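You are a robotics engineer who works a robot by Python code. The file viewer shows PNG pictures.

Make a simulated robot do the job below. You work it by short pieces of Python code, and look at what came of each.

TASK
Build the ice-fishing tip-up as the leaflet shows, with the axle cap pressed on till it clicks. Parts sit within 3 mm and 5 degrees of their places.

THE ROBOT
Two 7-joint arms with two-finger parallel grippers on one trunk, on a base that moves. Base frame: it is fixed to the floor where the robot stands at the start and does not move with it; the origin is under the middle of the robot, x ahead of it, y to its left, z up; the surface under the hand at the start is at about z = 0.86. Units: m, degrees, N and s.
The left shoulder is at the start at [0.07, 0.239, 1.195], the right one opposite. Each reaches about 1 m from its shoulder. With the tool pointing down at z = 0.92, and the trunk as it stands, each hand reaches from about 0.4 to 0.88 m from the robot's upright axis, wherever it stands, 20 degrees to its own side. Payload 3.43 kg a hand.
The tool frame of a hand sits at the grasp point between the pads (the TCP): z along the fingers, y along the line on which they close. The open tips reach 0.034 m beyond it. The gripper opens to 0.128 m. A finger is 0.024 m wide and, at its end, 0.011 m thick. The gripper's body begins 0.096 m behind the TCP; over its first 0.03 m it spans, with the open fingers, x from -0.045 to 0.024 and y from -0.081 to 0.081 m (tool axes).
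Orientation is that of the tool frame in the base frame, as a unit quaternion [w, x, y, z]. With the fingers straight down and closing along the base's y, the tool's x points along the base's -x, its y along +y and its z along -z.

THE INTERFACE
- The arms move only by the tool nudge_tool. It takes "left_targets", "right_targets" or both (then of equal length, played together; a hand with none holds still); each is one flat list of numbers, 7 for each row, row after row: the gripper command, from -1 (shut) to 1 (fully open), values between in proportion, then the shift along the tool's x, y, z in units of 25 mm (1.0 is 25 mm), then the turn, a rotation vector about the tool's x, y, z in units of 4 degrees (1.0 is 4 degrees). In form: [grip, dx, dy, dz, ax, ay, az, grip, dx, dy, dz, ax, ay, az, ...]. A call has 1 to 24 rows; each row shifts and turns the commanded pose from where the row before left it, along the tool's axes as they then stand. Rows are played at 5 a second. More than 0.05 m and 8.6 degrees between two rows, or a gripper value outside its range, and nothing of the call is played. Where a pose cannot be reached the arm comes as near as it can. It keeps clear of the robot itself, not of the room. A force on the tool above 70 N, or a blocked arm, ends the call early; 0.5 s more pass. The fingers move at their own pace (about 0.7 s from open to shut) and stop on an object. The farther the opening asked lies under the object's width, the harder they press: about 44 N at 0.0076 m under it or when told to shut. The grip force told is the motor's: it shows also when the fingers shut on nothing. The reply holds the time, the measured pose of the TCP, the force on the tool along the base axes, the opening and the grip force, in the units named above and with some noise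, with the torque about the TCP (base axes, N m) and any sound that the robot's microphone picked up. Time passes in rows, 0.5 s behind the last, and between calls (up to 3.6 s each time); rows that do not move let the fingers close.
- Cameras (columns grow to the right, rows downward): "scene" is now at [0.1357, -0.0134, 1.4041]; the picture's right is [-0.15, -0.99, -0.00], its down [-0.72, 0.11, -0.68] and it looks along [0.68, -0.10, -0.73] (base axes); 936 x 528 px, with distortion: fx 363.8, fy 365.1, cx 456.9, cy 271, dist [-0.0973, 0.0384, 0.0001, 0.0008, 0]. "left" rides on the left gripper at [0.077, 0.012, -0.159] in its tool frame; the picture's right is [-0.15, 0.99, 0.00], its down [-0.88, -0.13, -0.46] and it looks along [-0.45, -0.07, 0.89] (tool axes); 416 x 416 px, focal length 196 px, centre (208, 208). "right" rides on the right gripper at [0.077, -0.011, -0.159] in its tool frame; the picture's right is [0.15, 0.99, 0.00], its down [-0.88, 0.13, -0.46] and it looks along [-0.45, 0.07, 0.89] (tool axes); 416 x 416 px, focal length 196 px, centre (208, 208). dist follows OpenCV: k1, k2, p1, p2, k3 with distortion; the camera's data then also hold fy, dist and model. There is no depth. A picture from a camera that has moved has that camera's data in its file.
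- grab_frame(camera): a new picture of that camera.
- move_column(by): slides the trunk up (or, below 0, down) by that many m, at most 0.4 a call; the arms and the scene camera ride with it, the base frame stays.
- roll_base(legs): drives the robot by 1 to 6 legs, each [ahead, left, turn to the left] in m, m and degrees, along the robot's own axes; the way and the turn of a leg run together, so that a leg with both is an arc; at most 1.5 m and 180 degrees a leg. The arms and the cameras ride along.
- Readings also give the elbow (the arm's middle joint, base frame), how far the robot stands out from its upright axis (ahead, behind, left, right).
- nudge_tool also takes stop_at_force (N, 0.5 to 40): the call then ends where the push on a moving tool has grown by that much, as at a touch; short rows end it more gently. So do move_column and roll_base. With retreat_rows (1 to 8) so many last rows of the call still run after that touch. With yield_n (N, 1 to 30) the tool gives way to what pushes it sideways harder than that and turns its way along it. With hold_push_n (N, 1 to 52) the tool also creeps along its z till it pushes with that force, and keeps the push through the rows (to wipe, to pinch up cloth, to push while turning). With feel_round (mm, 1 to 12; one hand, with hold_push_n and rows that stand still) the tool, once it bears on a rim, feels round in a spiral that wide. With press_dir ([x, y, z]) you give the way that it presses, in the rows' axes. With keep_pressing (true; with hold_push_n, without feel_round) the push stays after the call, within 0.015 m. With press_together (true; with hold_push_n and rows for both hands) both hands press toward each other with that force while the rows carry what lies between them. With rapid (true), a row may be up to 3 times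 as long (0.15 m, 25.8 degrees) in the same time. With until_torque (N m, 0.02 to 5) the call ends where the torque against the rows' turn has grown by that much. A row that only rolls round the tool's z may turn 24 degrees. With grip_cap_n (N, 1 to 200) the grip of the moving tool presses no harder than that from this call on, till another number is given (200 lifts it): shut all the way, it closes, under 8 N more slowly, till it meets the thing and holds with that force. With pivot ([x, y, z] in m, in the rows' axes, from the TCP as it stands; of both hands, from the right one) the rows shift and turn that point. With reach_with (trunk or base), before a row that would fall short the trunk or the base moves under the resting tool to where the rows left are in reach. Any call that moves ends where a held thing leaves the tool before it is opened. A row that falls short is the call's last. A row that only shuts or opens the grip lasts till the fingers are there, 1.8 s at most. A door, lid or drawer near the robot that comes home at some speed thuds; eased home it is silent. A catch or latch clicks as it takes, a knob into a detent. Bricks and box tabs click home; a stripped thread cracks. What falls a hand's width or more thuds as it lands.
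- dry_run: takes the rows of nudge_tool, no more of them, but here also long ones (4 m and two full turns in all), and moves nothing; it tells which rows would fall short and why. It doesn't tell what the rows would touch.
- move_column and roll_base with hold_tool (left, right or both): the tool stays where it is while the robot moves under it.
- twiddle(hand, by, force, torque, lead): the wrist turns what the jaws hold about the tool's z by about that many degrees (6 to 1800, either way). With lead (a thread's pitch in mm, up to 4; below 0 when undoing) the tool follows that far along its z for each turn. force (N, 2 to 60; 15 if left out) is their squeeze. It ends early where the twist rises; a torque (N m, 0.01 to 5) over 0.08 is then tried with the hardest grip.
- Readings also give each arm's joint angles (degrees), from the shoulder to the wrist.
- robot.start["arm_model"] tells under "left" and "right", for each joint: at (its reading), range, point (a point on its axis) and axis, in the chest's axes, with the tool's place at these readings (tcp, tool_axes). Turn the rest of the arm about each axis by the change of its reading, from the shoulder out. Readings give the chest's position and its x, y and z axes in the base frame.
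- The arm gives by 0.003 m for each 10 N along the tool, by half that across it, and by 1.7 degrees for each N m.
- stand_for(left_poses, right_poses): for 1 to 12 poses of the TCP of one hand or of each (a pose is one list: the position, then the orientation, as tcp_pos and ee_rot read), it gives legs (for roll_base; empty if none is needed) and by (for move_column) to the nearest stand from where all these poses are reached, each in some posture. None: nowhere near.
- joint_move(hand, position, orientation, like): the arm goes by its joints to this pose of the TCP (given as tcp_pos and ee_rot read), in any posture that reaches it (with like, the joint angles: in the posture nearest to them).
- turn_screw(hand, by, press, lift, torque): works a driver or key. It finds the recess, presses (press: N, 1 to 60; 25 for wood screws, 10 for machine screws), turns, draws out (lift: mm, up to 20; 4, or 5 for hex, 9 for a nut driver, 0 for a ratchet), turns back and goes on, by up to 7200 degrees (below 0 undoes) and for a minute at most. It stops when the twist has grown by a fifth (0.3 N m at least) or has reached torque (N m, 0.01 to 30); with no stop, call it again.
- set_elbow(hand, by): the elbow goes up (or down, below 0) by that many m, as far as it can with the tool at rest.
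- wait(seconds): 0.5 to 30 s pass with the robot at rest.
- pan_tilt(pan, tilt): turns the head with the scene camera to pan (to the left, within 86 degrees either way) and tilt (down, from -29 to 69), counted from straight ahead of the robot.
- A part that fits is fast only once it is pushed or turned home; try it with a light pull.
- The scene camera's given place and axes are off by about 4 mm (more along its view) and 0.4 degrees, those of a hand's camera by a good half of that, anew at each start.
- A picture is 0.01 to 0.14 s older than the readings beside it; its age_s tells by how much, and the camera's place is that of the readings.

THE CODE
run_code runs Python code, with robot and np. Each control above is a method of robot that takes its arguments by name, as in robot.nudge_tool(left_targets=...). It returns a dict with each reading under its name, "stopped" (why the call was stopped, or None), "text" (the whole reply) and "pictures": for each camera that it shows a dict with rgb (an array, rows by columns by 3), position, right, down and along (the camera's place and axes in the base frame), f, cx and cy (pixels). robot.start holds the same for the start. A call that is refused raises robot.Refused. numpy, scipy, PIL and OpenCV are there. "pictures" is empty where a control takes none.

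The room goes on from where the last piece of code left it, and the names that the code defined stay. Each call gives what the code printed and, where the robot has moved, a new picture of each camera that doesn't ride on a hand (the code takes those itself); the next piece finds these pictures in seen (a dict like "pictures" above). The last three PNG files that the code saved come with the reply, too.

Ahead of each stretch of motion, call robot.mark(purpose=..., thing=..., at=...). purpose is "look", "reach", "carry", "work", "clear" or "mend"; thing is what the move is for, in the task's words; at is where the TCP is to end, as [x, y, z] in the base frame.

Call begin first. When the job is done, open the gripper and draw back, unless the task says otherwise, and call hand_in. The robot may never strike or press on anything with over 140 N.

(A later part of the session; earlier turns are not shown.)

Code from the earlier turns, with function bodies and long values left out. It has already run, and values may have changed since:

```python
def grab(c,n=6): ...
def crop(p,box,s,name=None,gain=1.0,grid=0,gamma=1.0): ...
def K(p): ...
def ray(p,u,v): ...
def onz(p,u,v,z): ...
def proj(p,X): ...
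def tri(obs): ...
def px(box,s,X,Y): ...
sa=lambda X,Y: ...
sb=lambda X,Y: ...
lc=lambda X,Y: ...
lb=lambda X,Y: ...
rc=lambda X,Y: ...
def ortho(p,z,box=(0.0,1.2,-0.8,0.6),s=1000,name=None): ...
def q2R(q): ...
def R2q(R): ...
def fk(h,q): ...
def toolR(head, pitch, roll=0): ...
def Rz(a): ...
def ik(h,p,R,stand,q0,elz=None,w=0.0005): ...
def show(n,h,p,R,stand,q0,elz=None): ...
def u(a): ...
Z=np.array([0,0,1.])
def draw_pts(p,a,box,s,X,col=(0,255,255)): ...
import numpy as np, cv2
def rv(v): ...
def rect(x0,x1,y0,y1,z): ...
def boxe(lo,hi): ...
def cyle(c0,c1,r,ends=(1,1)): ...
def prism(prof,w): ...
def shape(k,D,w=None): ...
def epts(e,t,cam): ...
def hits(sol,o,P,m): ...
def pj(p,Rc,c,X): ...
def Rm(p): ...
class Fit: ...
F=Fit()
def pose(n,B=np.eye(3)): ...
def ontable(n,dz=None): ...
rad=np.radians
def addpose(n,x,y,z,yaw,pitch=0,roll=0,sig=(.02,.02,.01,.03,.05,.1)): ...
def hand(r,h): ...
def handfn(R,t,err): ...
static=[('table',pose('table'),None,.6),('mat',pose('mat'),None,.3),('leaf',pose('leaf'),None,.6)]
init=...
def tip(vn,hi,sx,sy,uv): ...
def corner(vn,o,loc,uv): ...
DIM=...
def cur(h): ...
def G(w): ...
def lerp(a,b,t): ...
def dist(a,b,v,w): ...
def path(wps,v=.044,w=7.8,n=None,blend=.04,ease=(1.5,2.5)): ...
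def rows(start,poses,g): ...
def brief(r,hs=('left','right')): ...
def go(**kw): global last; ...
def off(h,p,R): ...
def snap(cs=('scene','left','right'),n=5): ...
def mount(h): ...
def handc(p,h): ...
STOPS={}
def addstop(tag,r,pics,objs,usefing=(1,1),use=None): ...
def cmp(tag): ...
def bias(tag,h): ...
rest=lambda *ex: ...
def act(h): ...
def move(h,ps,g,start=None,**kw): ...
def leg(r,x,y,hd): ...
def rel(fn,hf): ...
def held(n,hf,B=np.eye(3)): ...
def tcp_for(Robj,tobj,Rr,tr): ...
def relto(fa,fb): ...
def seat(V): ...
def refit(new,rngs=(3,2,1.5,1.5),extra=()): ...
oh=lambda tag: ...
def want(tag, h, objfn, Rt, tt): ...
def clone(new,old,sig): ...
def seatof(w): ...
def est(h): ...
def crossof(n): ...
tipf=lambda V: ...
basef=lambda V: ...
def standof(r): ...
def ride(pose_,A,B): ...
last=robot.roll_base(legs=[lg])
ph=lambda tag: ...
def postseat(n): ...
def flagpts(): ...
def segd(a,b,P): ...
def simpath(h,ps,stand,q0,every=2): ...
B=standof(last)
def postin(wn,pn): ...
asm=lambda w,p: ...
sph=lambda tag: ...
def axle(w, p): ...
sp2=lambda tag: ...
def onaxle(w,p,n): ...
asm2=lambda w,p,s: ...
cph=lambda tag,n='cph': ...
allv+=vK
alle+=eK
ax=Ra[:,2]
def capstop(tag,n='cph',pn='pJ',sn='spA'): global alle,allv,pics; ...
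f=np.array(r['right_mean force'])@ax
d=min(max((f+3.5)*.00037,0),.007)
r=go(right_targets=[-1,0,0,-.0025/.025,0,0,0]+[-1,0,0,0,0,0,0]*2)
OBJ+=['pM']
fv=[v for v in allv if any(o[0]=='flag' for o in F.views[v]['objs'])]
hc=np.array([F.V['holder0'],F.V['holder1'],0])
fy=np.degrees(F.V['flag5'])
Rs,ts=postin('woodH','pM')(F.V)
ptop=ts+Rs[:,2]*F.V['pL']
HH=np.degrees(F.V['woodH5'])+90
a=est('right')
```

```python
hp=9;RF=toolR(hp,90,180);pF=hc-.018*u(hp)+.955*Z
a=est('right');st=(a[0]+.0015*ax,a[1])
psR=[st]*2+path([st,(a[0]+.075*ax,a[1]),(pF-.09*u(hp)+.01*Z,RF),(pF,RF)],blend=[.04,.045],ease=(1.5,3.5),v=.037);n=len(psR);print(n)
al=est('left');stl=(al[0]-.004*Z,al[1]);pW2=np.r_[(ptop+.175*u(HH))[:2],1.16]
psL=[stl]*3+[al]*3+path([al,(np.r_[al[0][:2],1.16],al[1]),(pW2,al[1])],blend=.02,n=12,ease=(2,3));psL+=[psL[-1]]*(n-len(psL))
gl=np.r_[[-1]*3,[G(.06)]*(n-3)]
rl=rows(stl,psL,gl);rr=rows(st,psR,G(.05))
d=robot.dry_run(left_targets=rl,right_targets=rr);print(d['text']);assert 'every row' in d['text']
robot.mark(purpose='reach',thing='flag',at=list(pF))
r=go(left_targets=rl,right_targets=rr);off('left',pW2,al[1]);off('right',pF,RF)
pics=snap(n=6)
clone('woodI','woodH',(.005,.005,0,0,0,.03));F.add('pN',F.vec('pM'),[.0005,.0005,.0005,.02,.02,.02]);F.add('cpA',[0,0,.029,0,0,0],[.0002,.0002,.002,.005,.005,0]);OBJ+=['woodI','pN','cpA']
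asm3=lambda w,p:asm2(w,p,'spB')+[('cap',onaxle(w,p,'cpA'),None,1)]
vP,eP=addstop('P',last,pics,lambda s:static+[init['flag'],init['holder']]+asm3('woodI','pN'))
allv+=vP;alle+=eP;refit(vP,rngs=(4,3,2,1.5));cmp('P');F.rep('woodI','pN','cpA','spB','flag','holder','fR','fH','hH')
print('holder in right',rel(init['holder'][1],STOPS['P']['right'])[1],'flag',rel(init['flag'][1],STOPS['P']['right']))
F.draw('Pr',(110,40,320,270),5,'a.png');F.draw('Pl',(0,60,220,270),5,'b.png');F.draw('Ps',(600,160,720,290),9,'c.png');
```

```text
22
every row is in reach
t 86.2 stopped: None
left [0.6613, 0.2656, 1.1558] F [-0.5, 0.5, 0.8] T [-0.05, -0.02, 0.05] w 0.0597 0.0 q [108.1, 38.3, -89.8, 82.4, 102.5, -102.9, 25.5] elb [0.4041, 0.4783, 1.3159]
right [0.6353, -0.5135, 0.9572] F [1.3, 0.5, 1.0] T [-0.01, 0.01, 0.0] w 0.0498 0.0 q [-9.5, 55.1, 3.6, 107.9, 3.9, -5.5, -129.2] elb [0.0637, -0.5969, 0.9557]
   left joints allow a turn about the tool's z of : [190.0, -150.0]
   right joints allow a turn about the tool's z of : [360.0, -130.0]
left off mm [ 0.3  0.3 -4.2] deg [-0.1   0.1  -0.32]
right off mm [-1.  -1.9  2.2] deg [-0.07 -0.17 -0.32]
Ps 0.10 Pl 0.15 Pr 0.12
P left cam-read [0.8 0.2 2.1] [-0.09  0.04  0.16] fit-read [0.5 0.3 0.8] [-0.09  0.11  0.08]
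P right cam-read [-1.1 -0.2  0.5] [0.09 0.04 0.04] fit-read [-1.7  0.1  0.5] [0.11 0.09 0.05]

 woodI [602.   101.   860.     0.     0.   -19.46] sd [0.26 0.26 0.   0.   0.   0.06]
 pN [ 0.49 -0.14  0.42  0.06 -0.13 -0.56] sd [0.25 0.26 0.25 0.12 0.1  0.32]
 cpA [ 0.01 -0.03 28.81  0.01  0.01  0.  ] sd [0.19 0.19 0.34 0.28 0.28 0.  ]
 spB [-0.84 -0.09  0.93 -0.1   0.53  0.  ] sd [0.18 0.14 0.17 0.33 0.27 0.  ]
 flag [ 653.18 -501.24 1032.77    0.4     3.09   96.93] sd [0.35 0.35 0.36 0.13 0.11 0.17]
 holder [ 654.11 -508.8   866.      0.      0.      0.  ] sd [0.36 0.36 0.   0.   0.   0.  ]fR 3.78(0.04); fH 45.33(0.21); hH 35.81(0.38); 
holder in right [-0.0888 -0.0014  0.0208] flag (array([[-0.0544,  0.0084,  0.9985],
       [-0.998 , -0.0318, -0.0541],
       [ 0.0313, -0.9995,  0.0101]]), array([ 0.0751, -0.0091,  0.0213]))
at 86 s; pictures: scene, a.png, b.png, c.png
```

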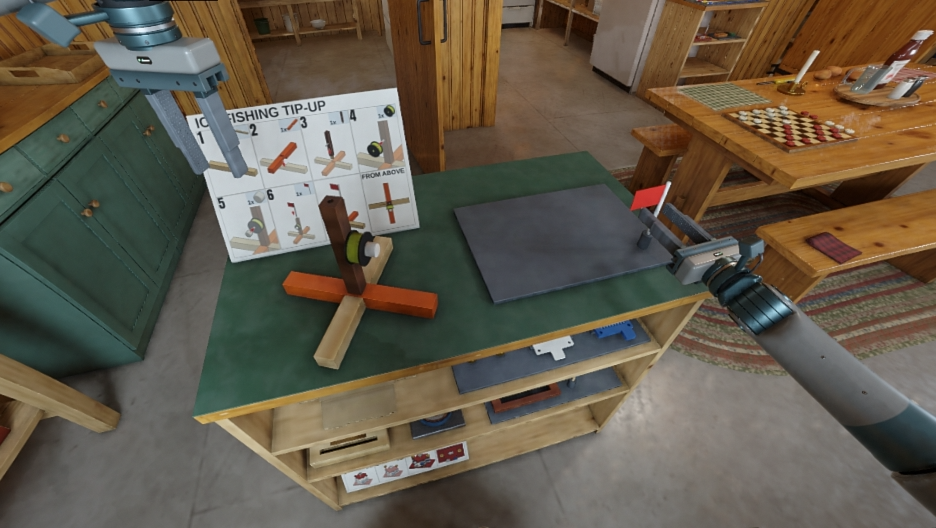

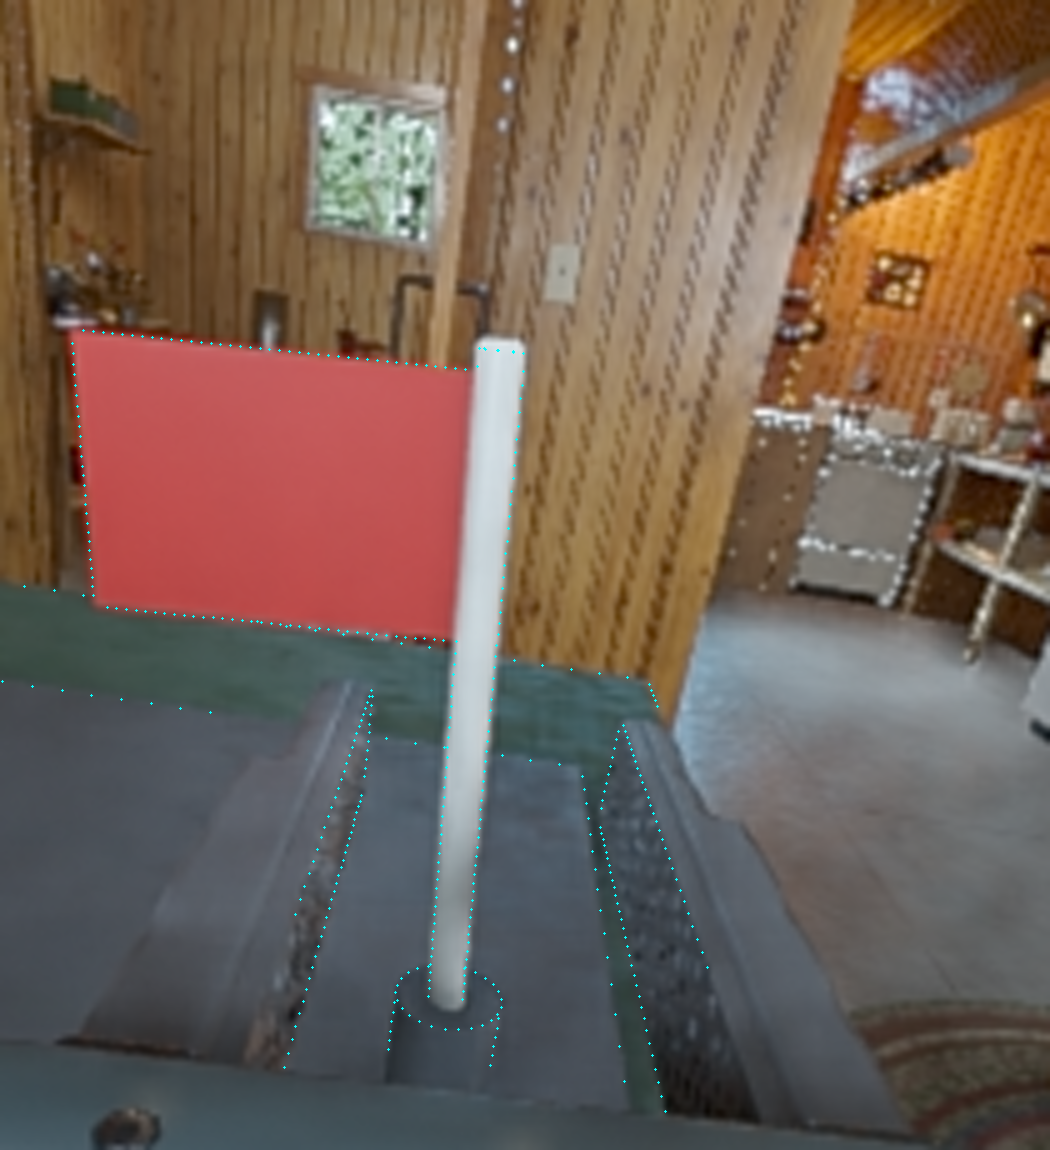

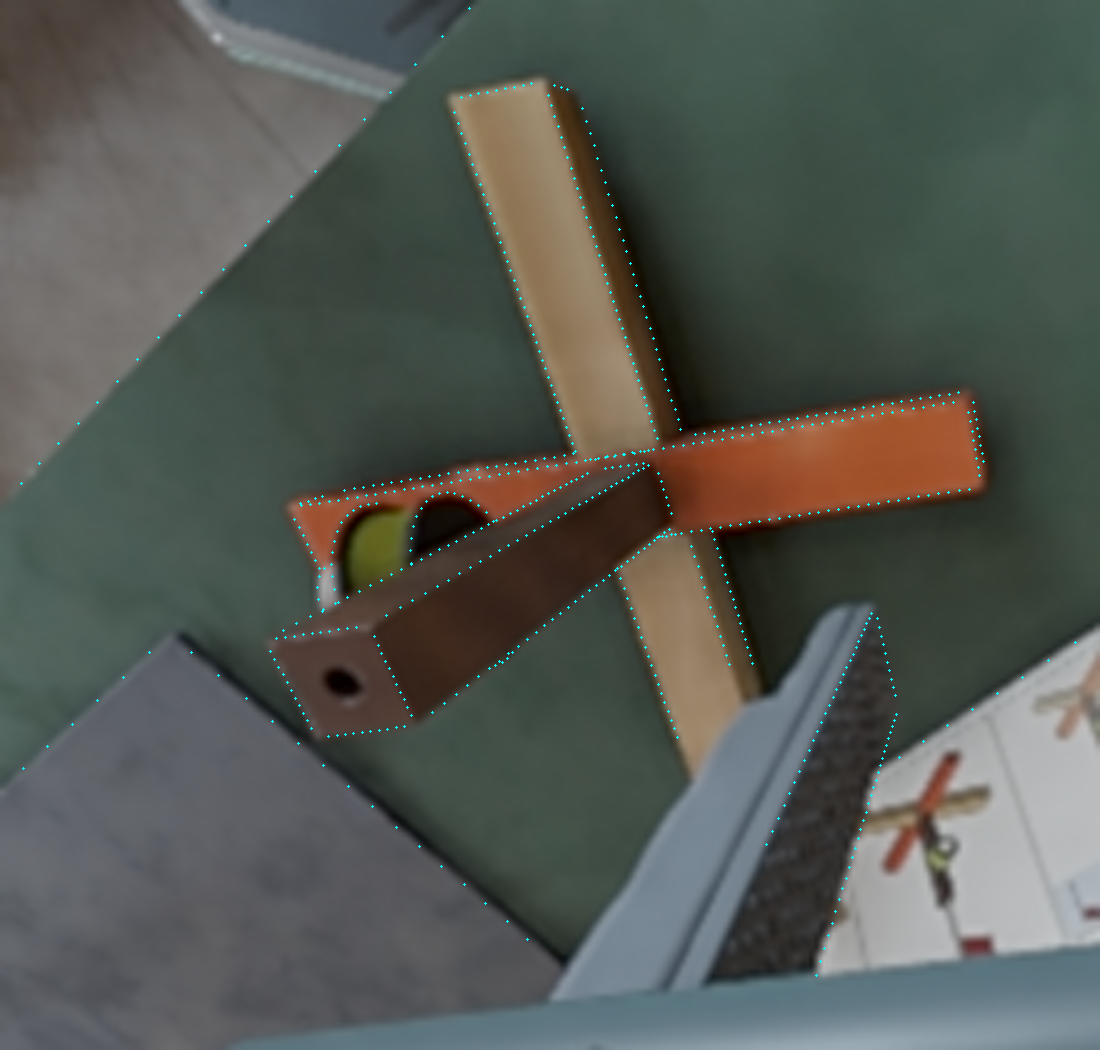

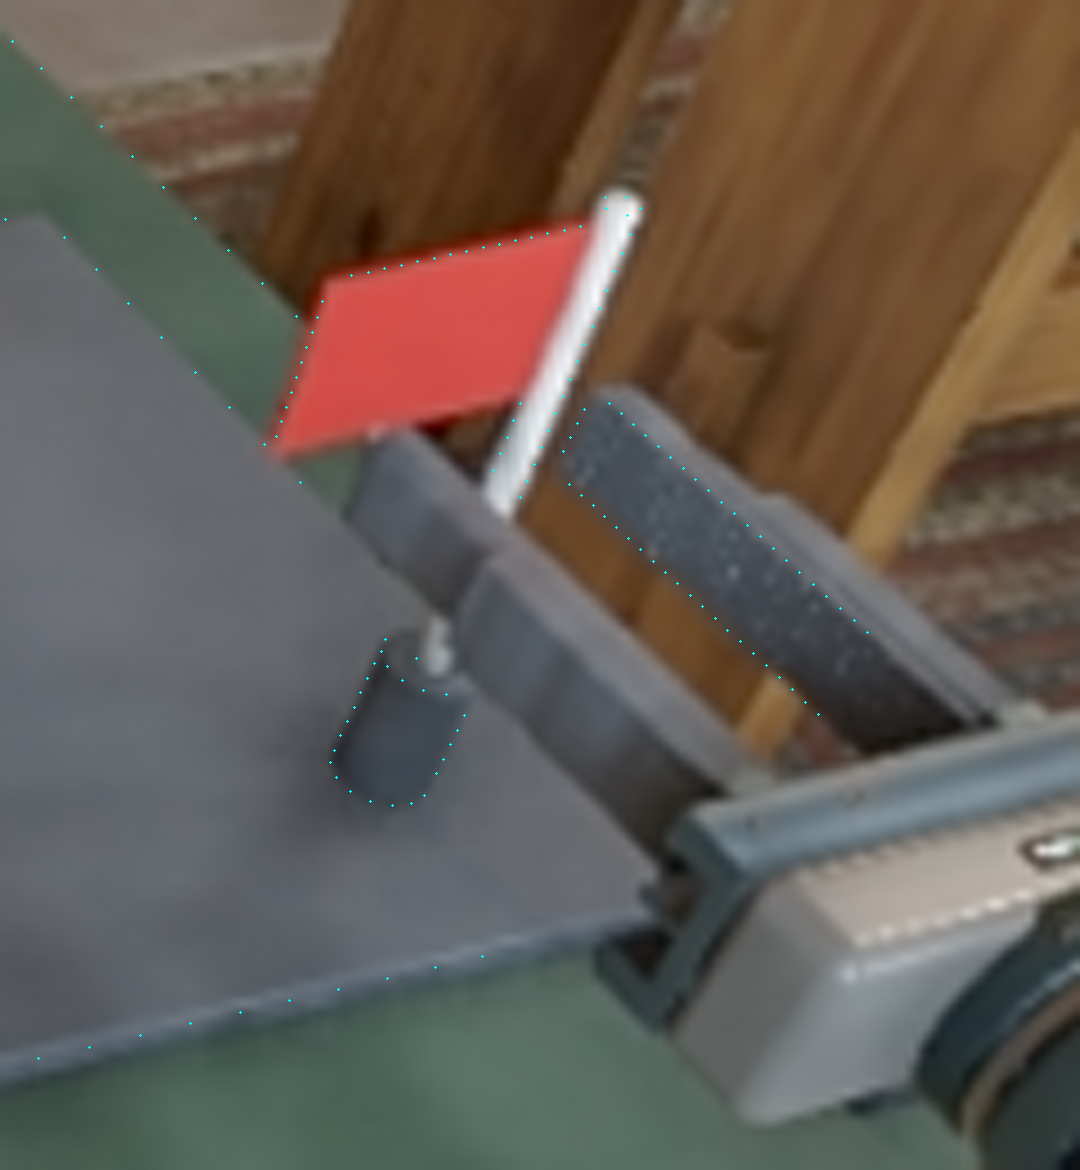

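```python
r=go(right_targets=[G(.024),0,-.0014/.025,.001/.025,0,0,0, G(.018),0,0,0,0,0,0, G(.013),0,0,0,0,0,0, G(.009),0,0,0,0,0,0, -1,0,0,0,0,0,0])
pics=snap(n=6)
Bf=np.array([[0,0,1],[-1,0,0],[0,-1,0.]])
F.add('fh',[.0751,0,.0203,rad(2),0,0],[.003,.0002,.003,.1,.03,.003]);clone('holder2','holder',(.003,.003,0,0,0,0));OBJ+=['fh','holder2']
fh=lambda tag,n='fh':held(n,STOPS[tag]['right'],Bf)
hold2=('holder',ontable('holder2','mat2'),None,.5)
vQ,eQ=addstop('Q',last,pics,lambda s:static+[hold2,('flag',held('fh',s['right'],Bf),None,1)]+asm3('woodI','pN'))
allv+=vQ;alle+=eQ;refit(vQ,rngs=(5,3,2,1.5));cmp('Q');F.rep('fh','holder','holder2')
print('holder in right',rel(hold2[1],STOPS['Q']['right'])[1])
F.draw('Qr',(110,40,320,270),5,'a.png');F.draw('Qs',(600,160,720,290),9,'c.png');
```

```text
t 88.0 stopped: None
right [0.6357, -0.5117, 0.9567] F [0.9, -0.8, -0.2] T [-0.09, -0.09, -0.03] w 0.0065 44.2 q [-9.0, 54.9, 3.2, 108.0, 3.8, -6.0, -129.1] elb [0.0657, -0.5985, 0.9535]
   left_mean force : [0.05, -0.05, 0.05]
   right_mean force : [0.24, -0.17, 0.15]
   right joints allow a turn about the tool's z of : [360.0, -130.0]
Qs 0.10 Ql 0.14 Qr 0.10
Q left cam-read [0.9 0.3 2. ] [-0.11 -0.05  0.15] fit-read [0.5 0.4 0.8] [-0.11  0.01  0.08]
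Q right cam-read [-1.3  0.7  0.6] [-0.01  0.03 -0.04] fit-read [-1.4  1.   0.8] [ 0.    0.05 -0.  ]

 fh [75.66  0.06 19.09 -1.84 -0.72 -0.06] sd [0.23 0.12 0.82 0.52 0.48 0.12]
 holder [ 654.11 -508.84  866.      0.      0.      0.  ] sd [0.36 0.35 0.   0.   0.   0.  ]holder2 866.00(0.00); 
holder in right [-0.0886  0.001   0.0198]
at 88 s; pictures: scene, a.png, c.png
```

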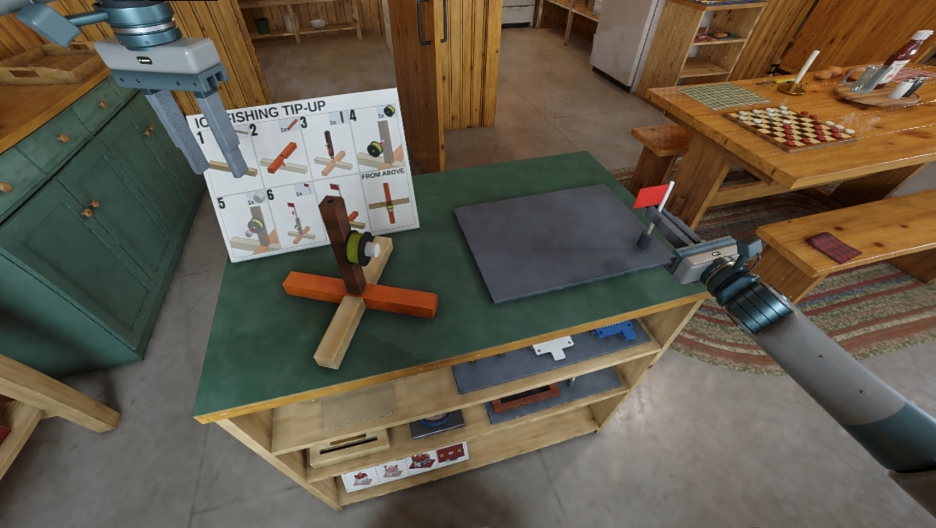

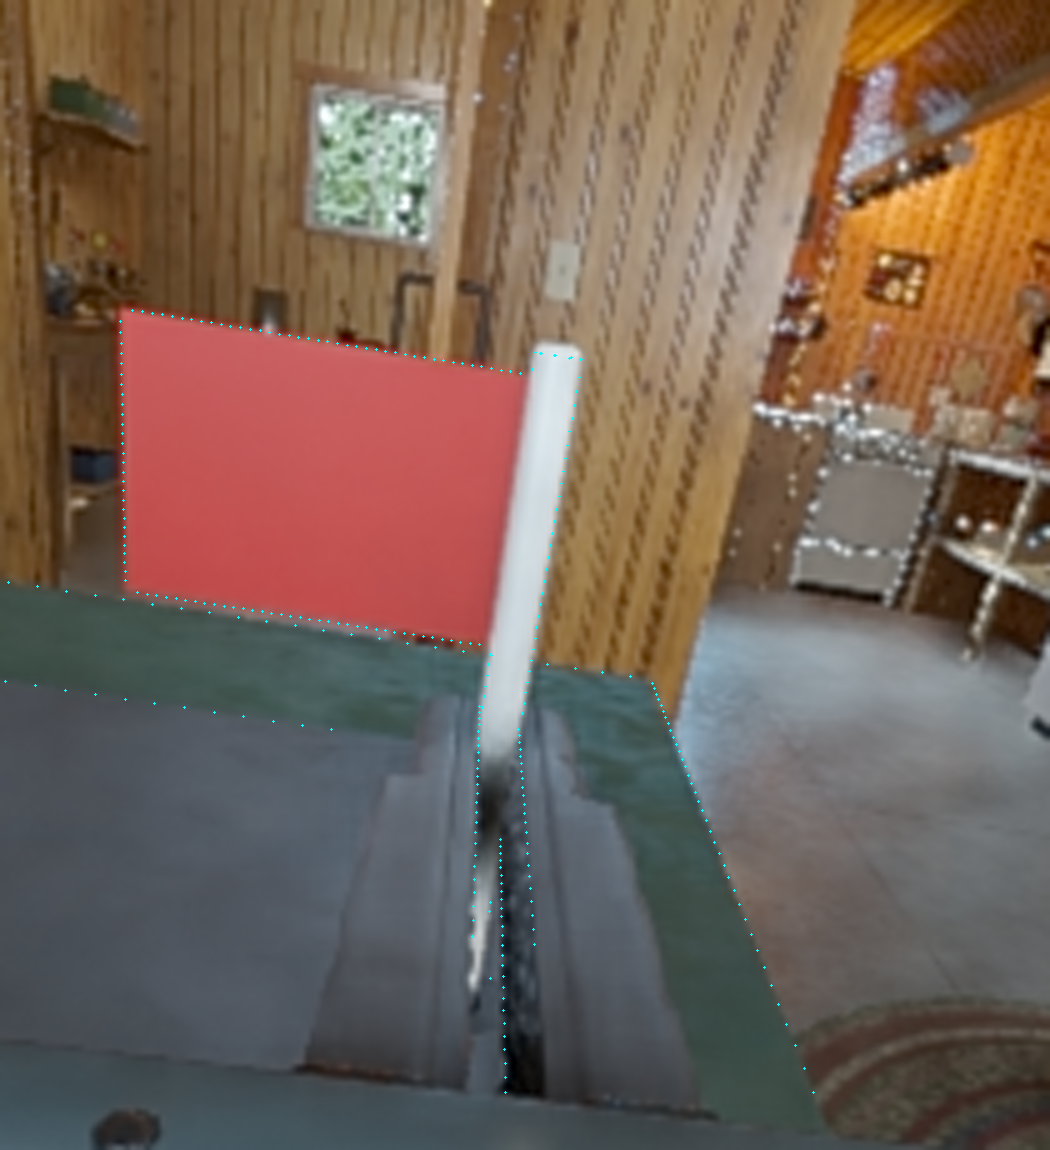

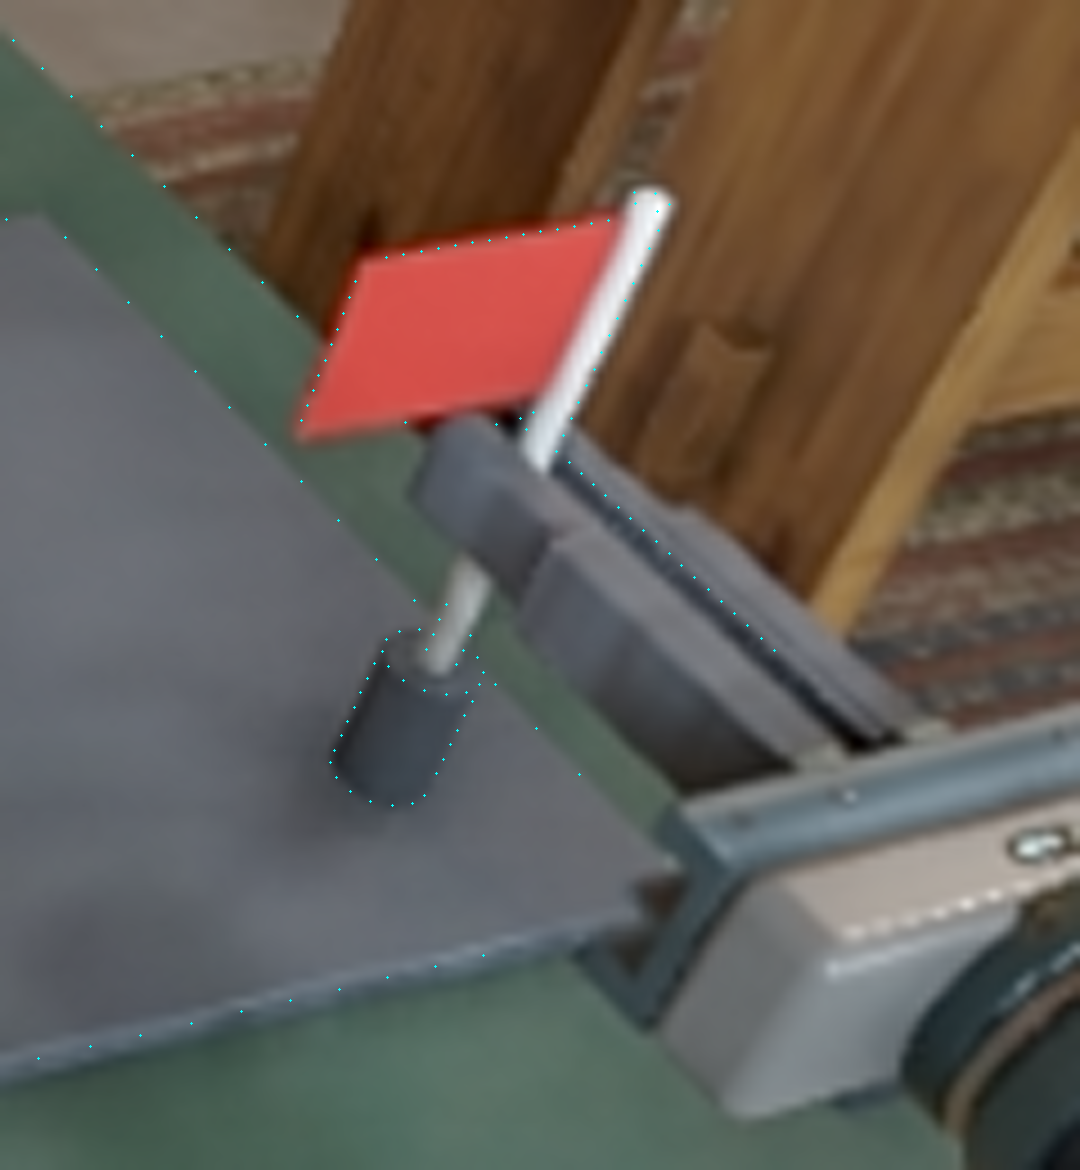

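```python
a=est('right');dy=a[1][:,1]*.0006
robot.mark(purpose='carry',thing='flag',at=list(ptop-.019*u(72)+.058*Z))
ps=[(a[0]+dy+d*Z,a[1]) for d in(.004,.011,.020,.030,.041,.052,.06)]
r=move('right',ps,-1,start=a)
pics=snap(n=6)
vR,eR=addstop('R',last,pics,lambda s:static+[hold2,('flag',held('fh',s['right'],Bf),None,1)]+asm3('woodI','pN'))
allv+=vR;alle+=eR;refit(vR,rngs=(4,3,2,1.5));cmp('R');F.rep('fh')
F.draw('Rs',(600,130,720,270),8,'c.png');F.draw('Rr',(110,40,320,270),5,'a.png');
```

```text
t 89.8 stopped: None
right [0.6363, -0.5105, 1.0173] F [0.4, -0.1, -0.8] T [0.02, -0.03, 0.01] w 0.0065 43.9 q [-9.0, 60.6, 5.9, 113.1, 10.5, -11.6, -129.4] elb [0.0714, -0.6207, 0.9913]
   right joints allow a turn about the tool's z of : [360.0, -120.0]
right at [ 0.6364 -0.5104  1.016 ] off mm [ 1.3  1.5 -0.9] deg [0.18 0.11 0.1 ]
Rs 0.10 Rl 0.14 Rr 0.10
R left cam-read [0.9 0.2 2.1] [-0.11 -0.05  0.15] fit-read [0.5 0.3 0.9] [-0.1   0.    0.09]
R right cam-read [ 0.1  0.1 -1.3] [ 0.02 -0.05 -0.09] fit-read [-0.4 -0.1 -0.6] [ 0.01 -0.03 -0.  ]

 fh [75.79  0.08 18.78 -1.89 -0.24 -0.07] sd [0.2  0.1  0.63 0.35 0.25 0.09]
at 90 s; pictures: scene, c.png, a.png
```

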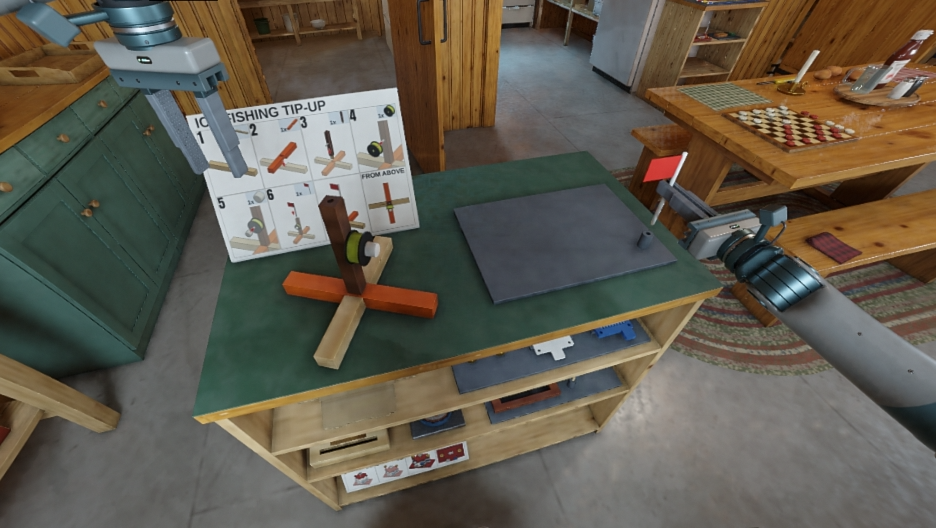

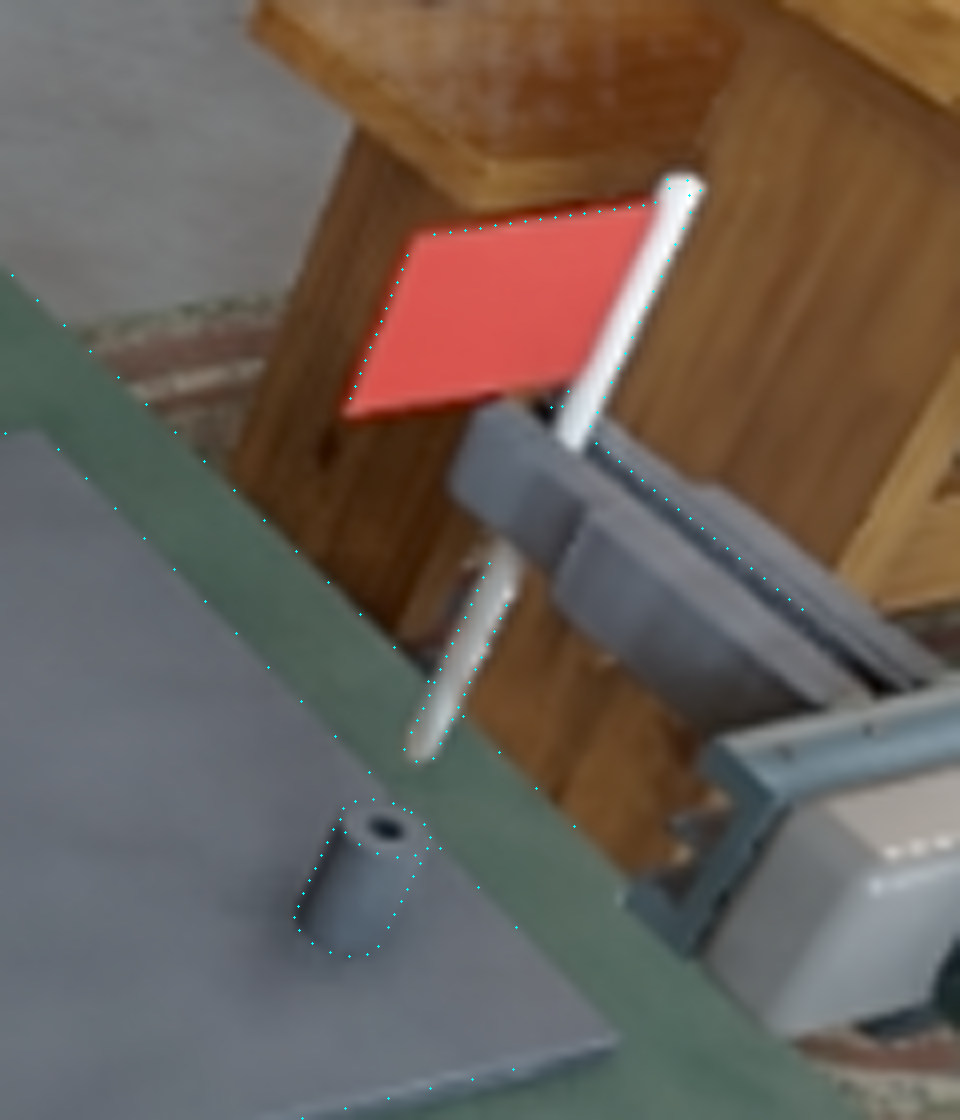

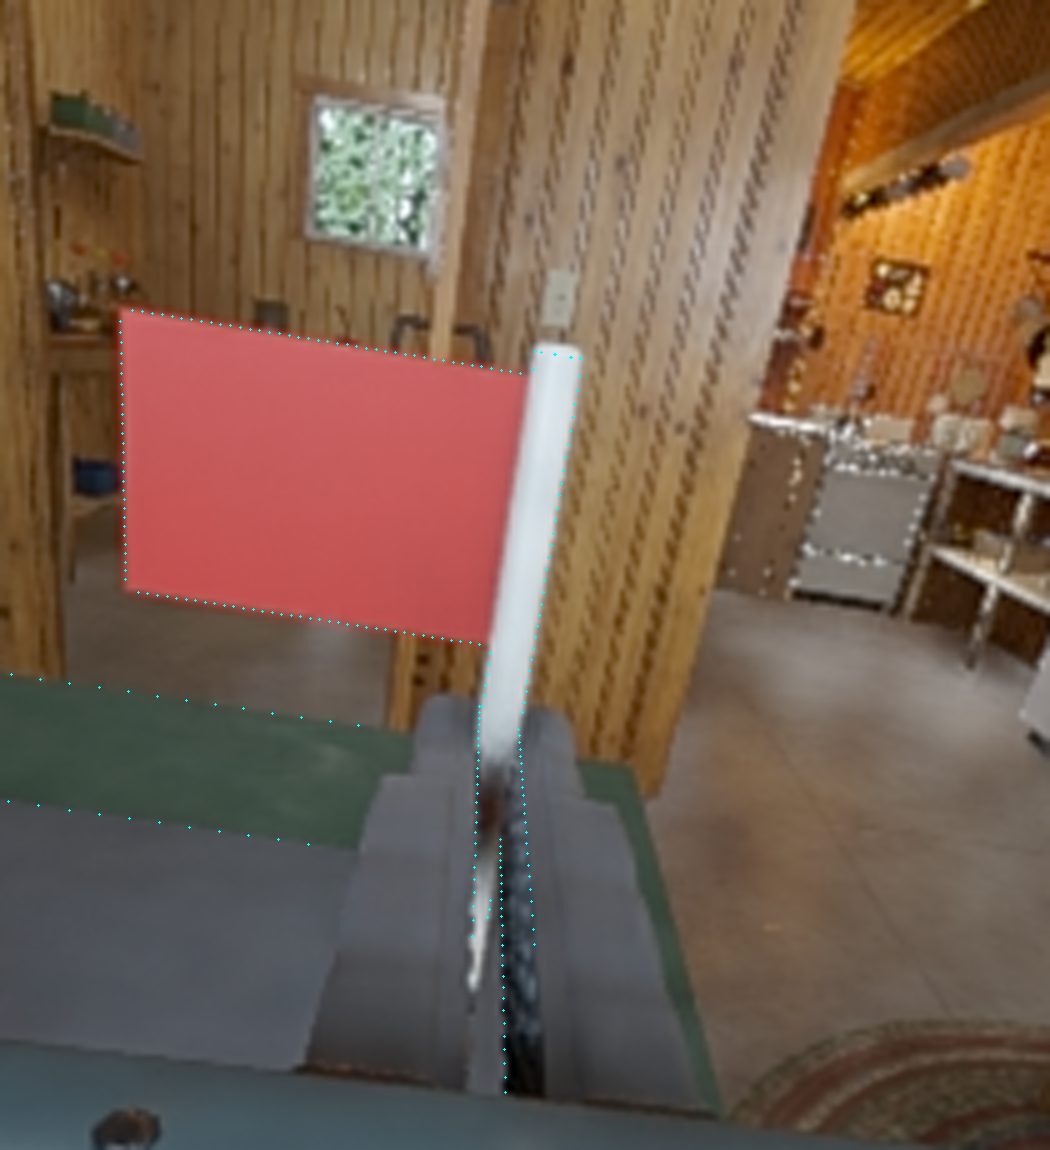

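```python
DIM+=['fL'];F.add('fL',.164,.003);refit(vR,rngs=(2,1.5));F.rep('fL')
def flagseat(w,p):
    # rod top when the tip is level with the post's top
    def f(V):
        R,t=postin(w,p)(V);return R@Rz(90),t+R@np.array([0,0,V['pL']+V['fL']])
    return f
Rt,tt=flagseat('woodI','pN')(F.V);Rt=Rz(np.degrees(F.V['woodI5'])+180)
a,b=want('R','right',fh('R'),Rt,tt+.008*Z);print(b)
ps=path([a,(b[0]+.03*Z-.05*u(HH),b[1]),(b[0]+.016*Z,b[1]),b],blend=[.04,.012],ease=(2,4),v=.04)
simpath('right',ps,B,last['right_joint angles'],4)
print(np.array([p+R@np.array([-.088,0,.019]) for p,R in ps])[-7:],ptop)
d=robot.dry_run(right_targets=rows(a,ps,-1));print(len(ps),d['text']);assert 'every row' in d['text']
r=move('right',ps+[ps[-1]],-1,start=a)
pics=snap(n=6)
def flagstop(tag,n='fh',w='woodI',p='pN',rngs=(4,3,2,1.5)):
    global allv,alle,pics
    pics=snap(n=6)
    v,e=addstop(tag,last,pics,lambda s:static+[hold2,('flag',held(n,s['right'],Bf),None,1)]+asm3(w,p))
    allv+=v;alle+=e;refit(v,rngs=rngs);cmp(tag);F.rep(n,p,w,'fL')
    Rf,tf=fh(tag,n)(F.V);Rp,tp=postin(w,p)(F.V)
    print('rod tip in post top frame mm',Rp.T@(tf-Rf[:,2]*F.V['fL']-tp)*1e3-[0,0,F.V['pL']*1e3],'rot',relto(fh(tag,n),flagseat(w,p))[1])
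flagstop('S')
F.draw('Ss',(250,60,400,230),7,'c.png');F.draw('Sr',(110,40,320,270),5,'a.png');F.draw('Sl',(0,130,120,260),9,'b.png');
```

```text
Rs 0.10 Rl 0.14 Rr 0.10
fL 162.36(1.91); 
(array([0.5966, 0.0831, 1.1839]), array([[-0.0002,  0.9533,  0.302 ],
       [-0.0042, -0.302 ,  0.9533],
       [ 1.    , -0.0011,  0.0041]]))
0 [  -9   62    6  115   11  -12 -129] err 0.000 0.0 elb [ 0.08 -0.63  0.99] wr [ 0.4  -0.54  1.02] tcp [ 0.64 -0.5   1.02] flag d 0.254 0.022
4 [   4   68   -9  125   17  -13 -128] err 0.000 0.0 elb [ 0.12 -0.64  1.03] wr [ 0.41 -0.47  1.07] tcp [ 0.62 -0.37  1.07] flag d 0.243 0.076
8 [  36   66  -38  130   32  -17 -137] err 0.000 0.0 elb [ 0.21 -0.63  1.06] wr [ 0.43 -0.38  1.12] tcp [ 0.61 -0.23  1.12] flag d 0.236 0.199
12 [  61   54  -58  129   49  -20 -148] err 0.000 0.0 elb [ 0.32 -0.58  1.08] wr [ 0.47 -0.28  1.17] tcp [ 0.59 -0.08  1.17] flag d 0.253 0.268
16 [  76   38  -70  119   61  -17 -155] err 0.000 0.0 elb [ 0.42 -0.48  1.12] wr [ 0.52 -0.17  1.21] tcp [0.59 0.06 1.21] flag d 0.228 0.341
19 [  73   34  -70  117   57  -17 -155] err 0.000 0.0 elb [ 0.44 -0.46  1.1 ] wr [ 0.53 -0.14  1.18] tcp [0.6  0.08 1.18] flag d 0.212 0.348
[[ 0.5971 -0.0307  1.0957]
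 [ 0.5922  0.0055  1.1085]
 [ 0.5888  0.0422  1.1196]
 [ 0.5929  0.075   1.1198]
 [ 0.6005  0.0963  1.1128]
 [ 0.6024  0.1016  1.1007]
 [ 0.6024  0.1016  1.096 ]] [0.6022 0.1005 1.0886]
20 every row is in reach
t 94.9 stopped: None
right [0.597, 0.0832, 1.1796] F [0.6, -0.5, 0.4] T [-0.02, 0.02, 0.03] w 0.0065 43.9 q [74.9, 34.6, -73.3, 116.8, 51.0, -14.4, -149.7] elb [0.4318, -0.4611, 1.1122]
   right joints allow a turn about the tool's z of : [360.0, -170.0]
right at [0.5971 0.0829 1.1812] off mm [ 0.5 -0.3 -2.7] deg [-0.06  0.04  0.  ]
Ss 0.12 Sl 0.15 Sr 0.18
S left cam-read [2.1 1.4 0.1] [0.03 0.1  0.21] fit-read [ 1.3  1.1 -0.2] [-0.01  0.1   0.11]
S right cam-read [ 0.1 -0.3  1.6] [0.19 0.03 0.01] fit-read [ 0.9 -0.4  0.7] [0.14 0.15 0.01]

 fh [75.96  0.07 18.83 -1.73 -0.16 -0.08] sd [0.17 0.09 0.44 0.22 0.16 0.07]
 pN [ 0.27 -0.12  0.41  0.06 -0.07 -0.57] sd [0.14 0.15 0.17 0.07 0.06 0.2 ]
 woodI [602.01 101.09 860.     0.     0.   -19.46] sd [0.18 0.18 0.   0.   0.   0.04]fL 161.99(0.74); 
rod tip in post top frame mm [-0.1724 -1.3035  4.8555] rot [ 0.1502 -0.041   0.727 ]
at 95 s; pictures: scene, c.png, a.png, b.png
```

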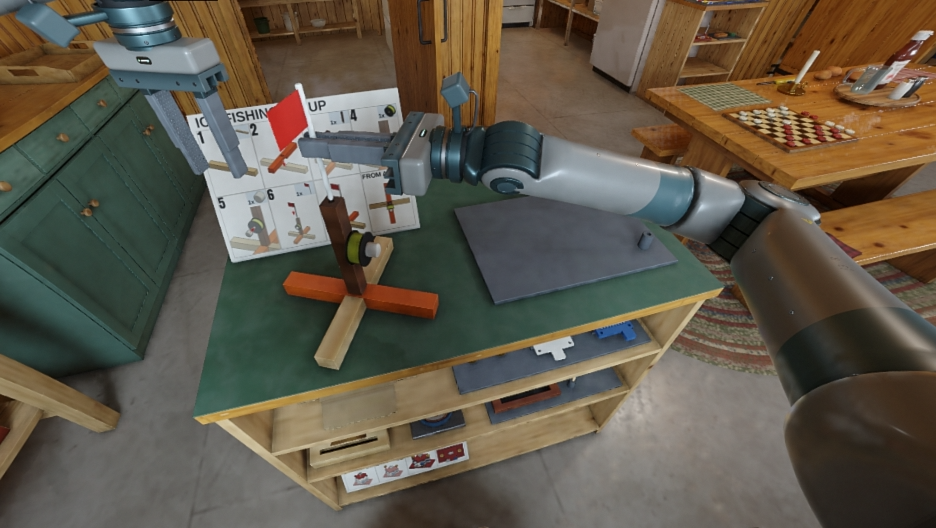

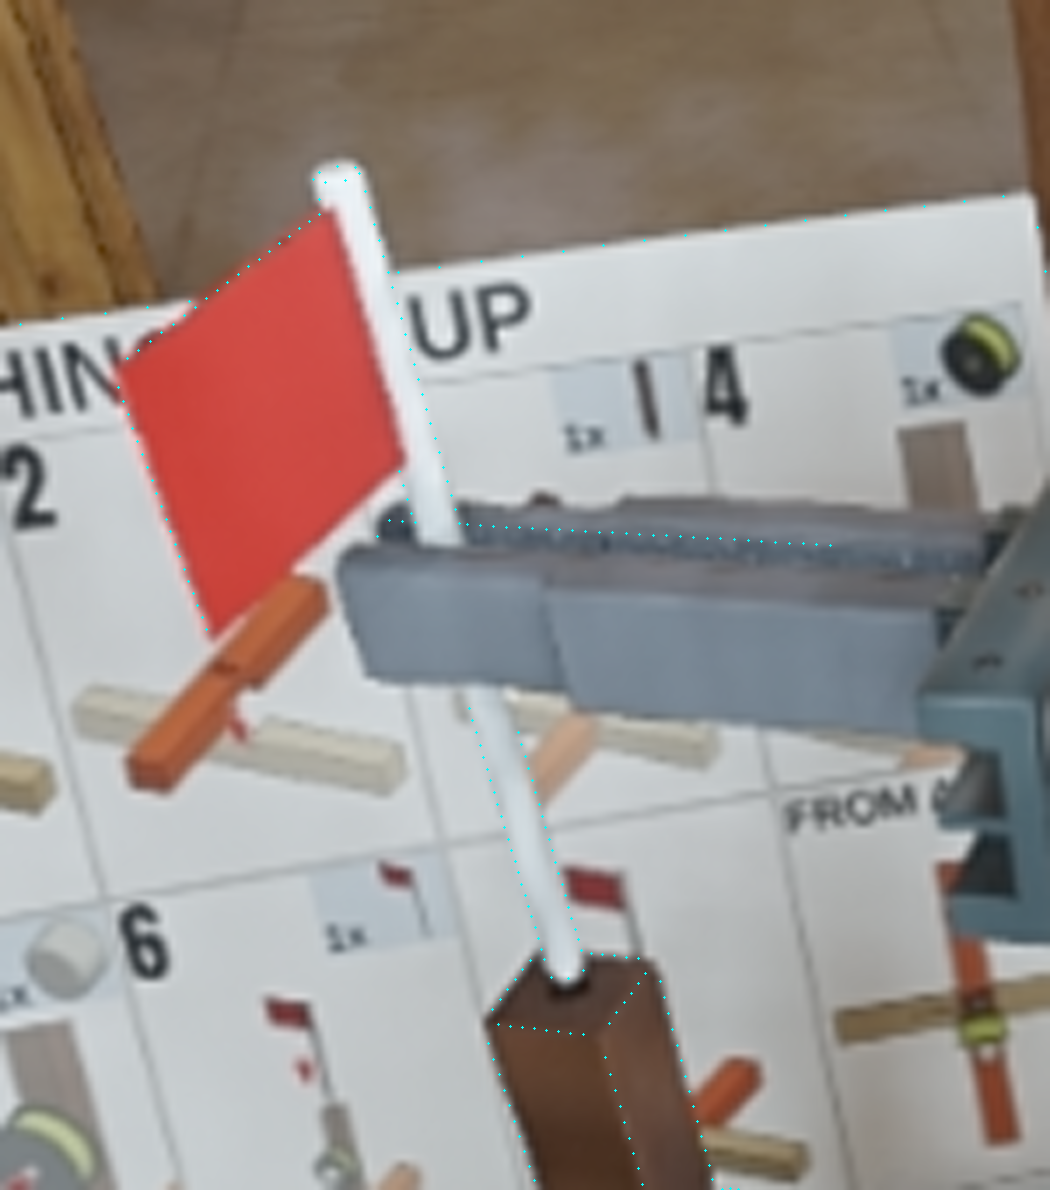

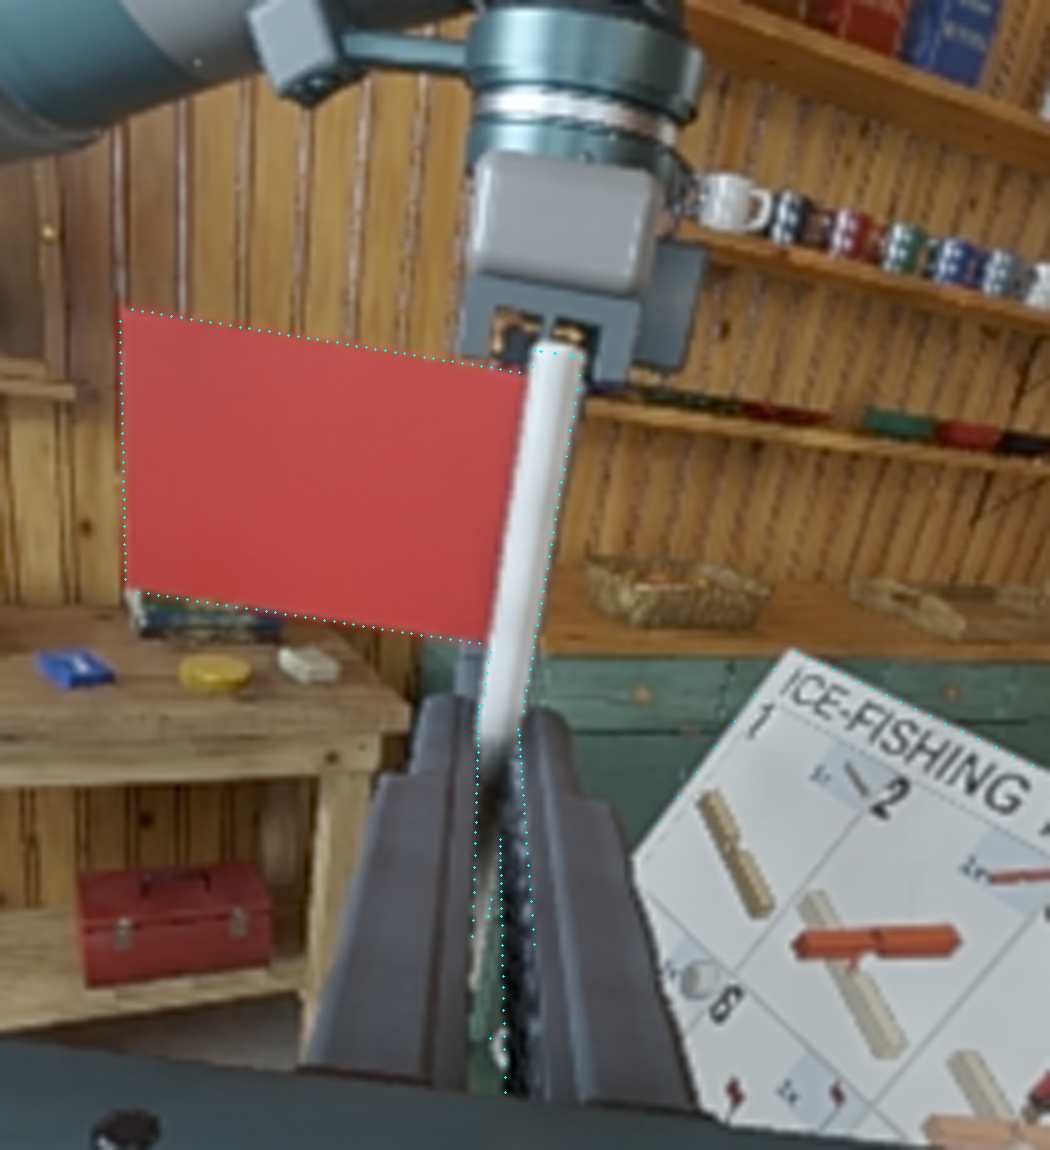

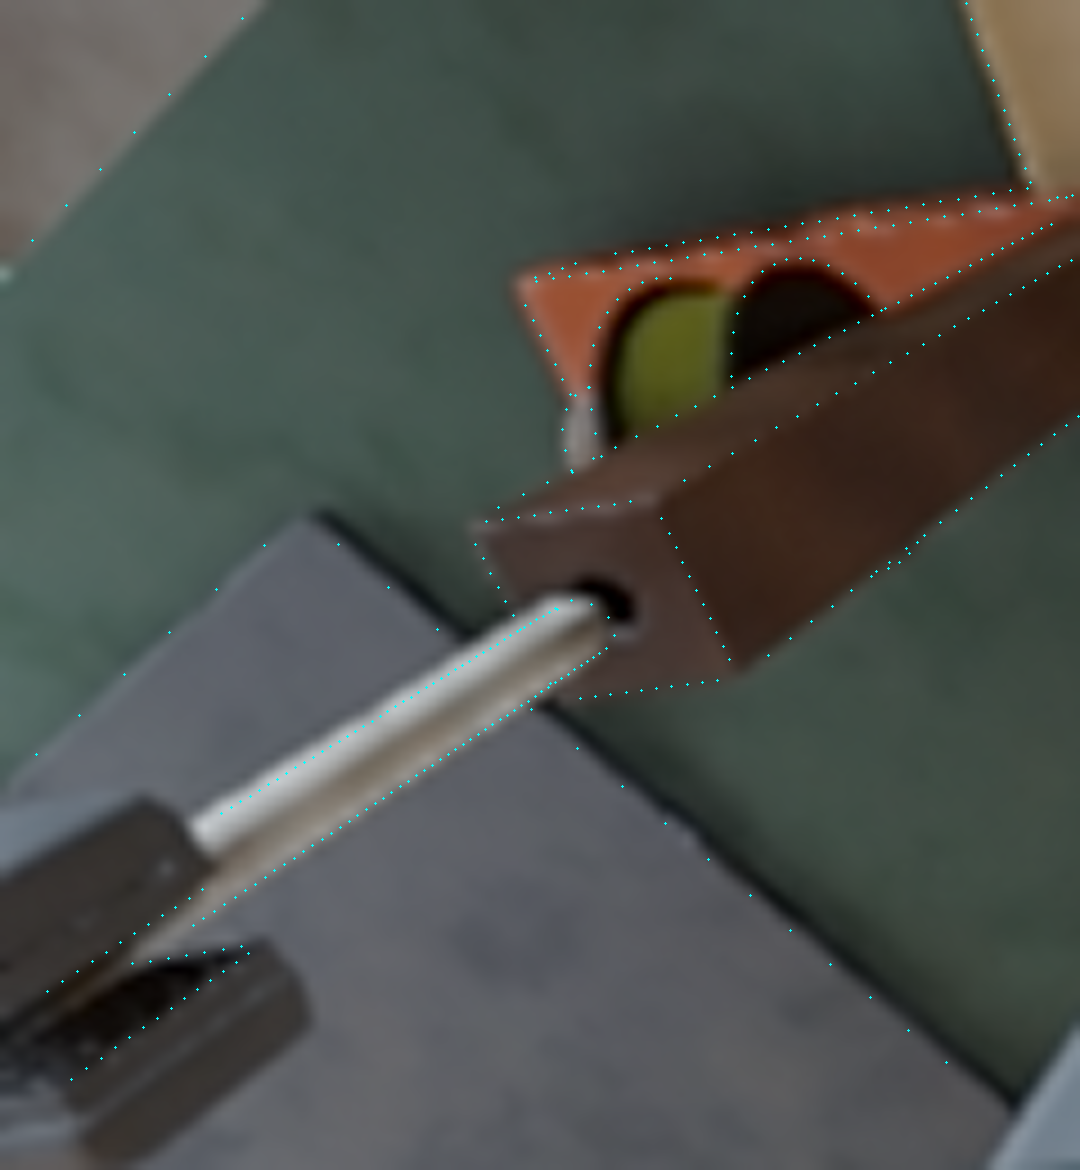

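```python
Rh,th=STOPS['S']['right'](F.V);Rp,tp=postin('woodI','pN')(F.V)
a=(th,Rh);b=(th+Rp@np.array([.0002,.0012,0]),Rh)
ps=[b,b]+[(b[0]-d*Z,b[1]) for d in(.002,.004,.006,.009,.013,.018,.023,.027,.031,.034,.037,.040,.043,.046,.049,.052)]
r=move('right',ps,-1,start=a,stop_at_force=4)
F.add('fh2',F.vec('fh'),[.0007,.0002,.0005,.02,.02,.003]);OBJ+=['fh2']
flagstop('T','fh2')
F.draw('Ts',(250,70,400,240),7,'c.png');F.draw('Tl',(0,130,120,260),9,'b.png');
```

```text
t 98.6 stopped: stopped in row 16 (right hand): the force on the tool changed by as much as was asked; the commanded pose now lies on the row's line, as far along as the tool got
right [0.5957, 0.0856, 1.1425] F [-0.3, -0.4, 1.3] T [-0.03, -0.04, 0.01] w 0.0065 44.4 q [71.6, 34.7, -75.5, 116.3, 43.8, -11.8, -146.5] elb [0.4243, -0.461, 1.0961]
   right joints allow a turn about the tool's z of : [360.0, -170.0]
   stopped in row 16 (right hand) : the force on the tool changed by as much as was asked; the commanded pose now lies on the row's line, as far along as the tool got
right at [0.596  0.0847 1.1421] off mm [-0.8  1.3 13.8] deg [-0.03 -0.13  0.12]
Ts 0.12 Tl 0.16 Tr 0.16
T left cam-read [1.6 1.2 0.6] [ 0.03 -0.01  0.2 ] fit-read [1.3 1.  0.2] [-0.02  0.06  0.13]
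T right cam-read [-0.2 -1.3 -0.3] [ 0.01 -0.15  0.07] fit-read [ 1.  -1.1 -0.3] [-0.03 -0.08  0.04]
fh2 18.90(0.41); 
 pN [ 0.25 -0.07  0.44  0.02 -0.05 -0.53] sd [0.13 0.14 0.16 0.06 0.05 0.18]
 woodI [602.01 101.09 860.     0.     0.   -19.46] sd [0.17 0.17 0.   0.   0.   0.03]fL 162.09(0.73); 
rod tip in post top frame mm [  0.623   -0.0263 -33.1794] rot [0.3649 0.0176 1.0787]
at 99 s; pictures: scene, c.png, b.png
```

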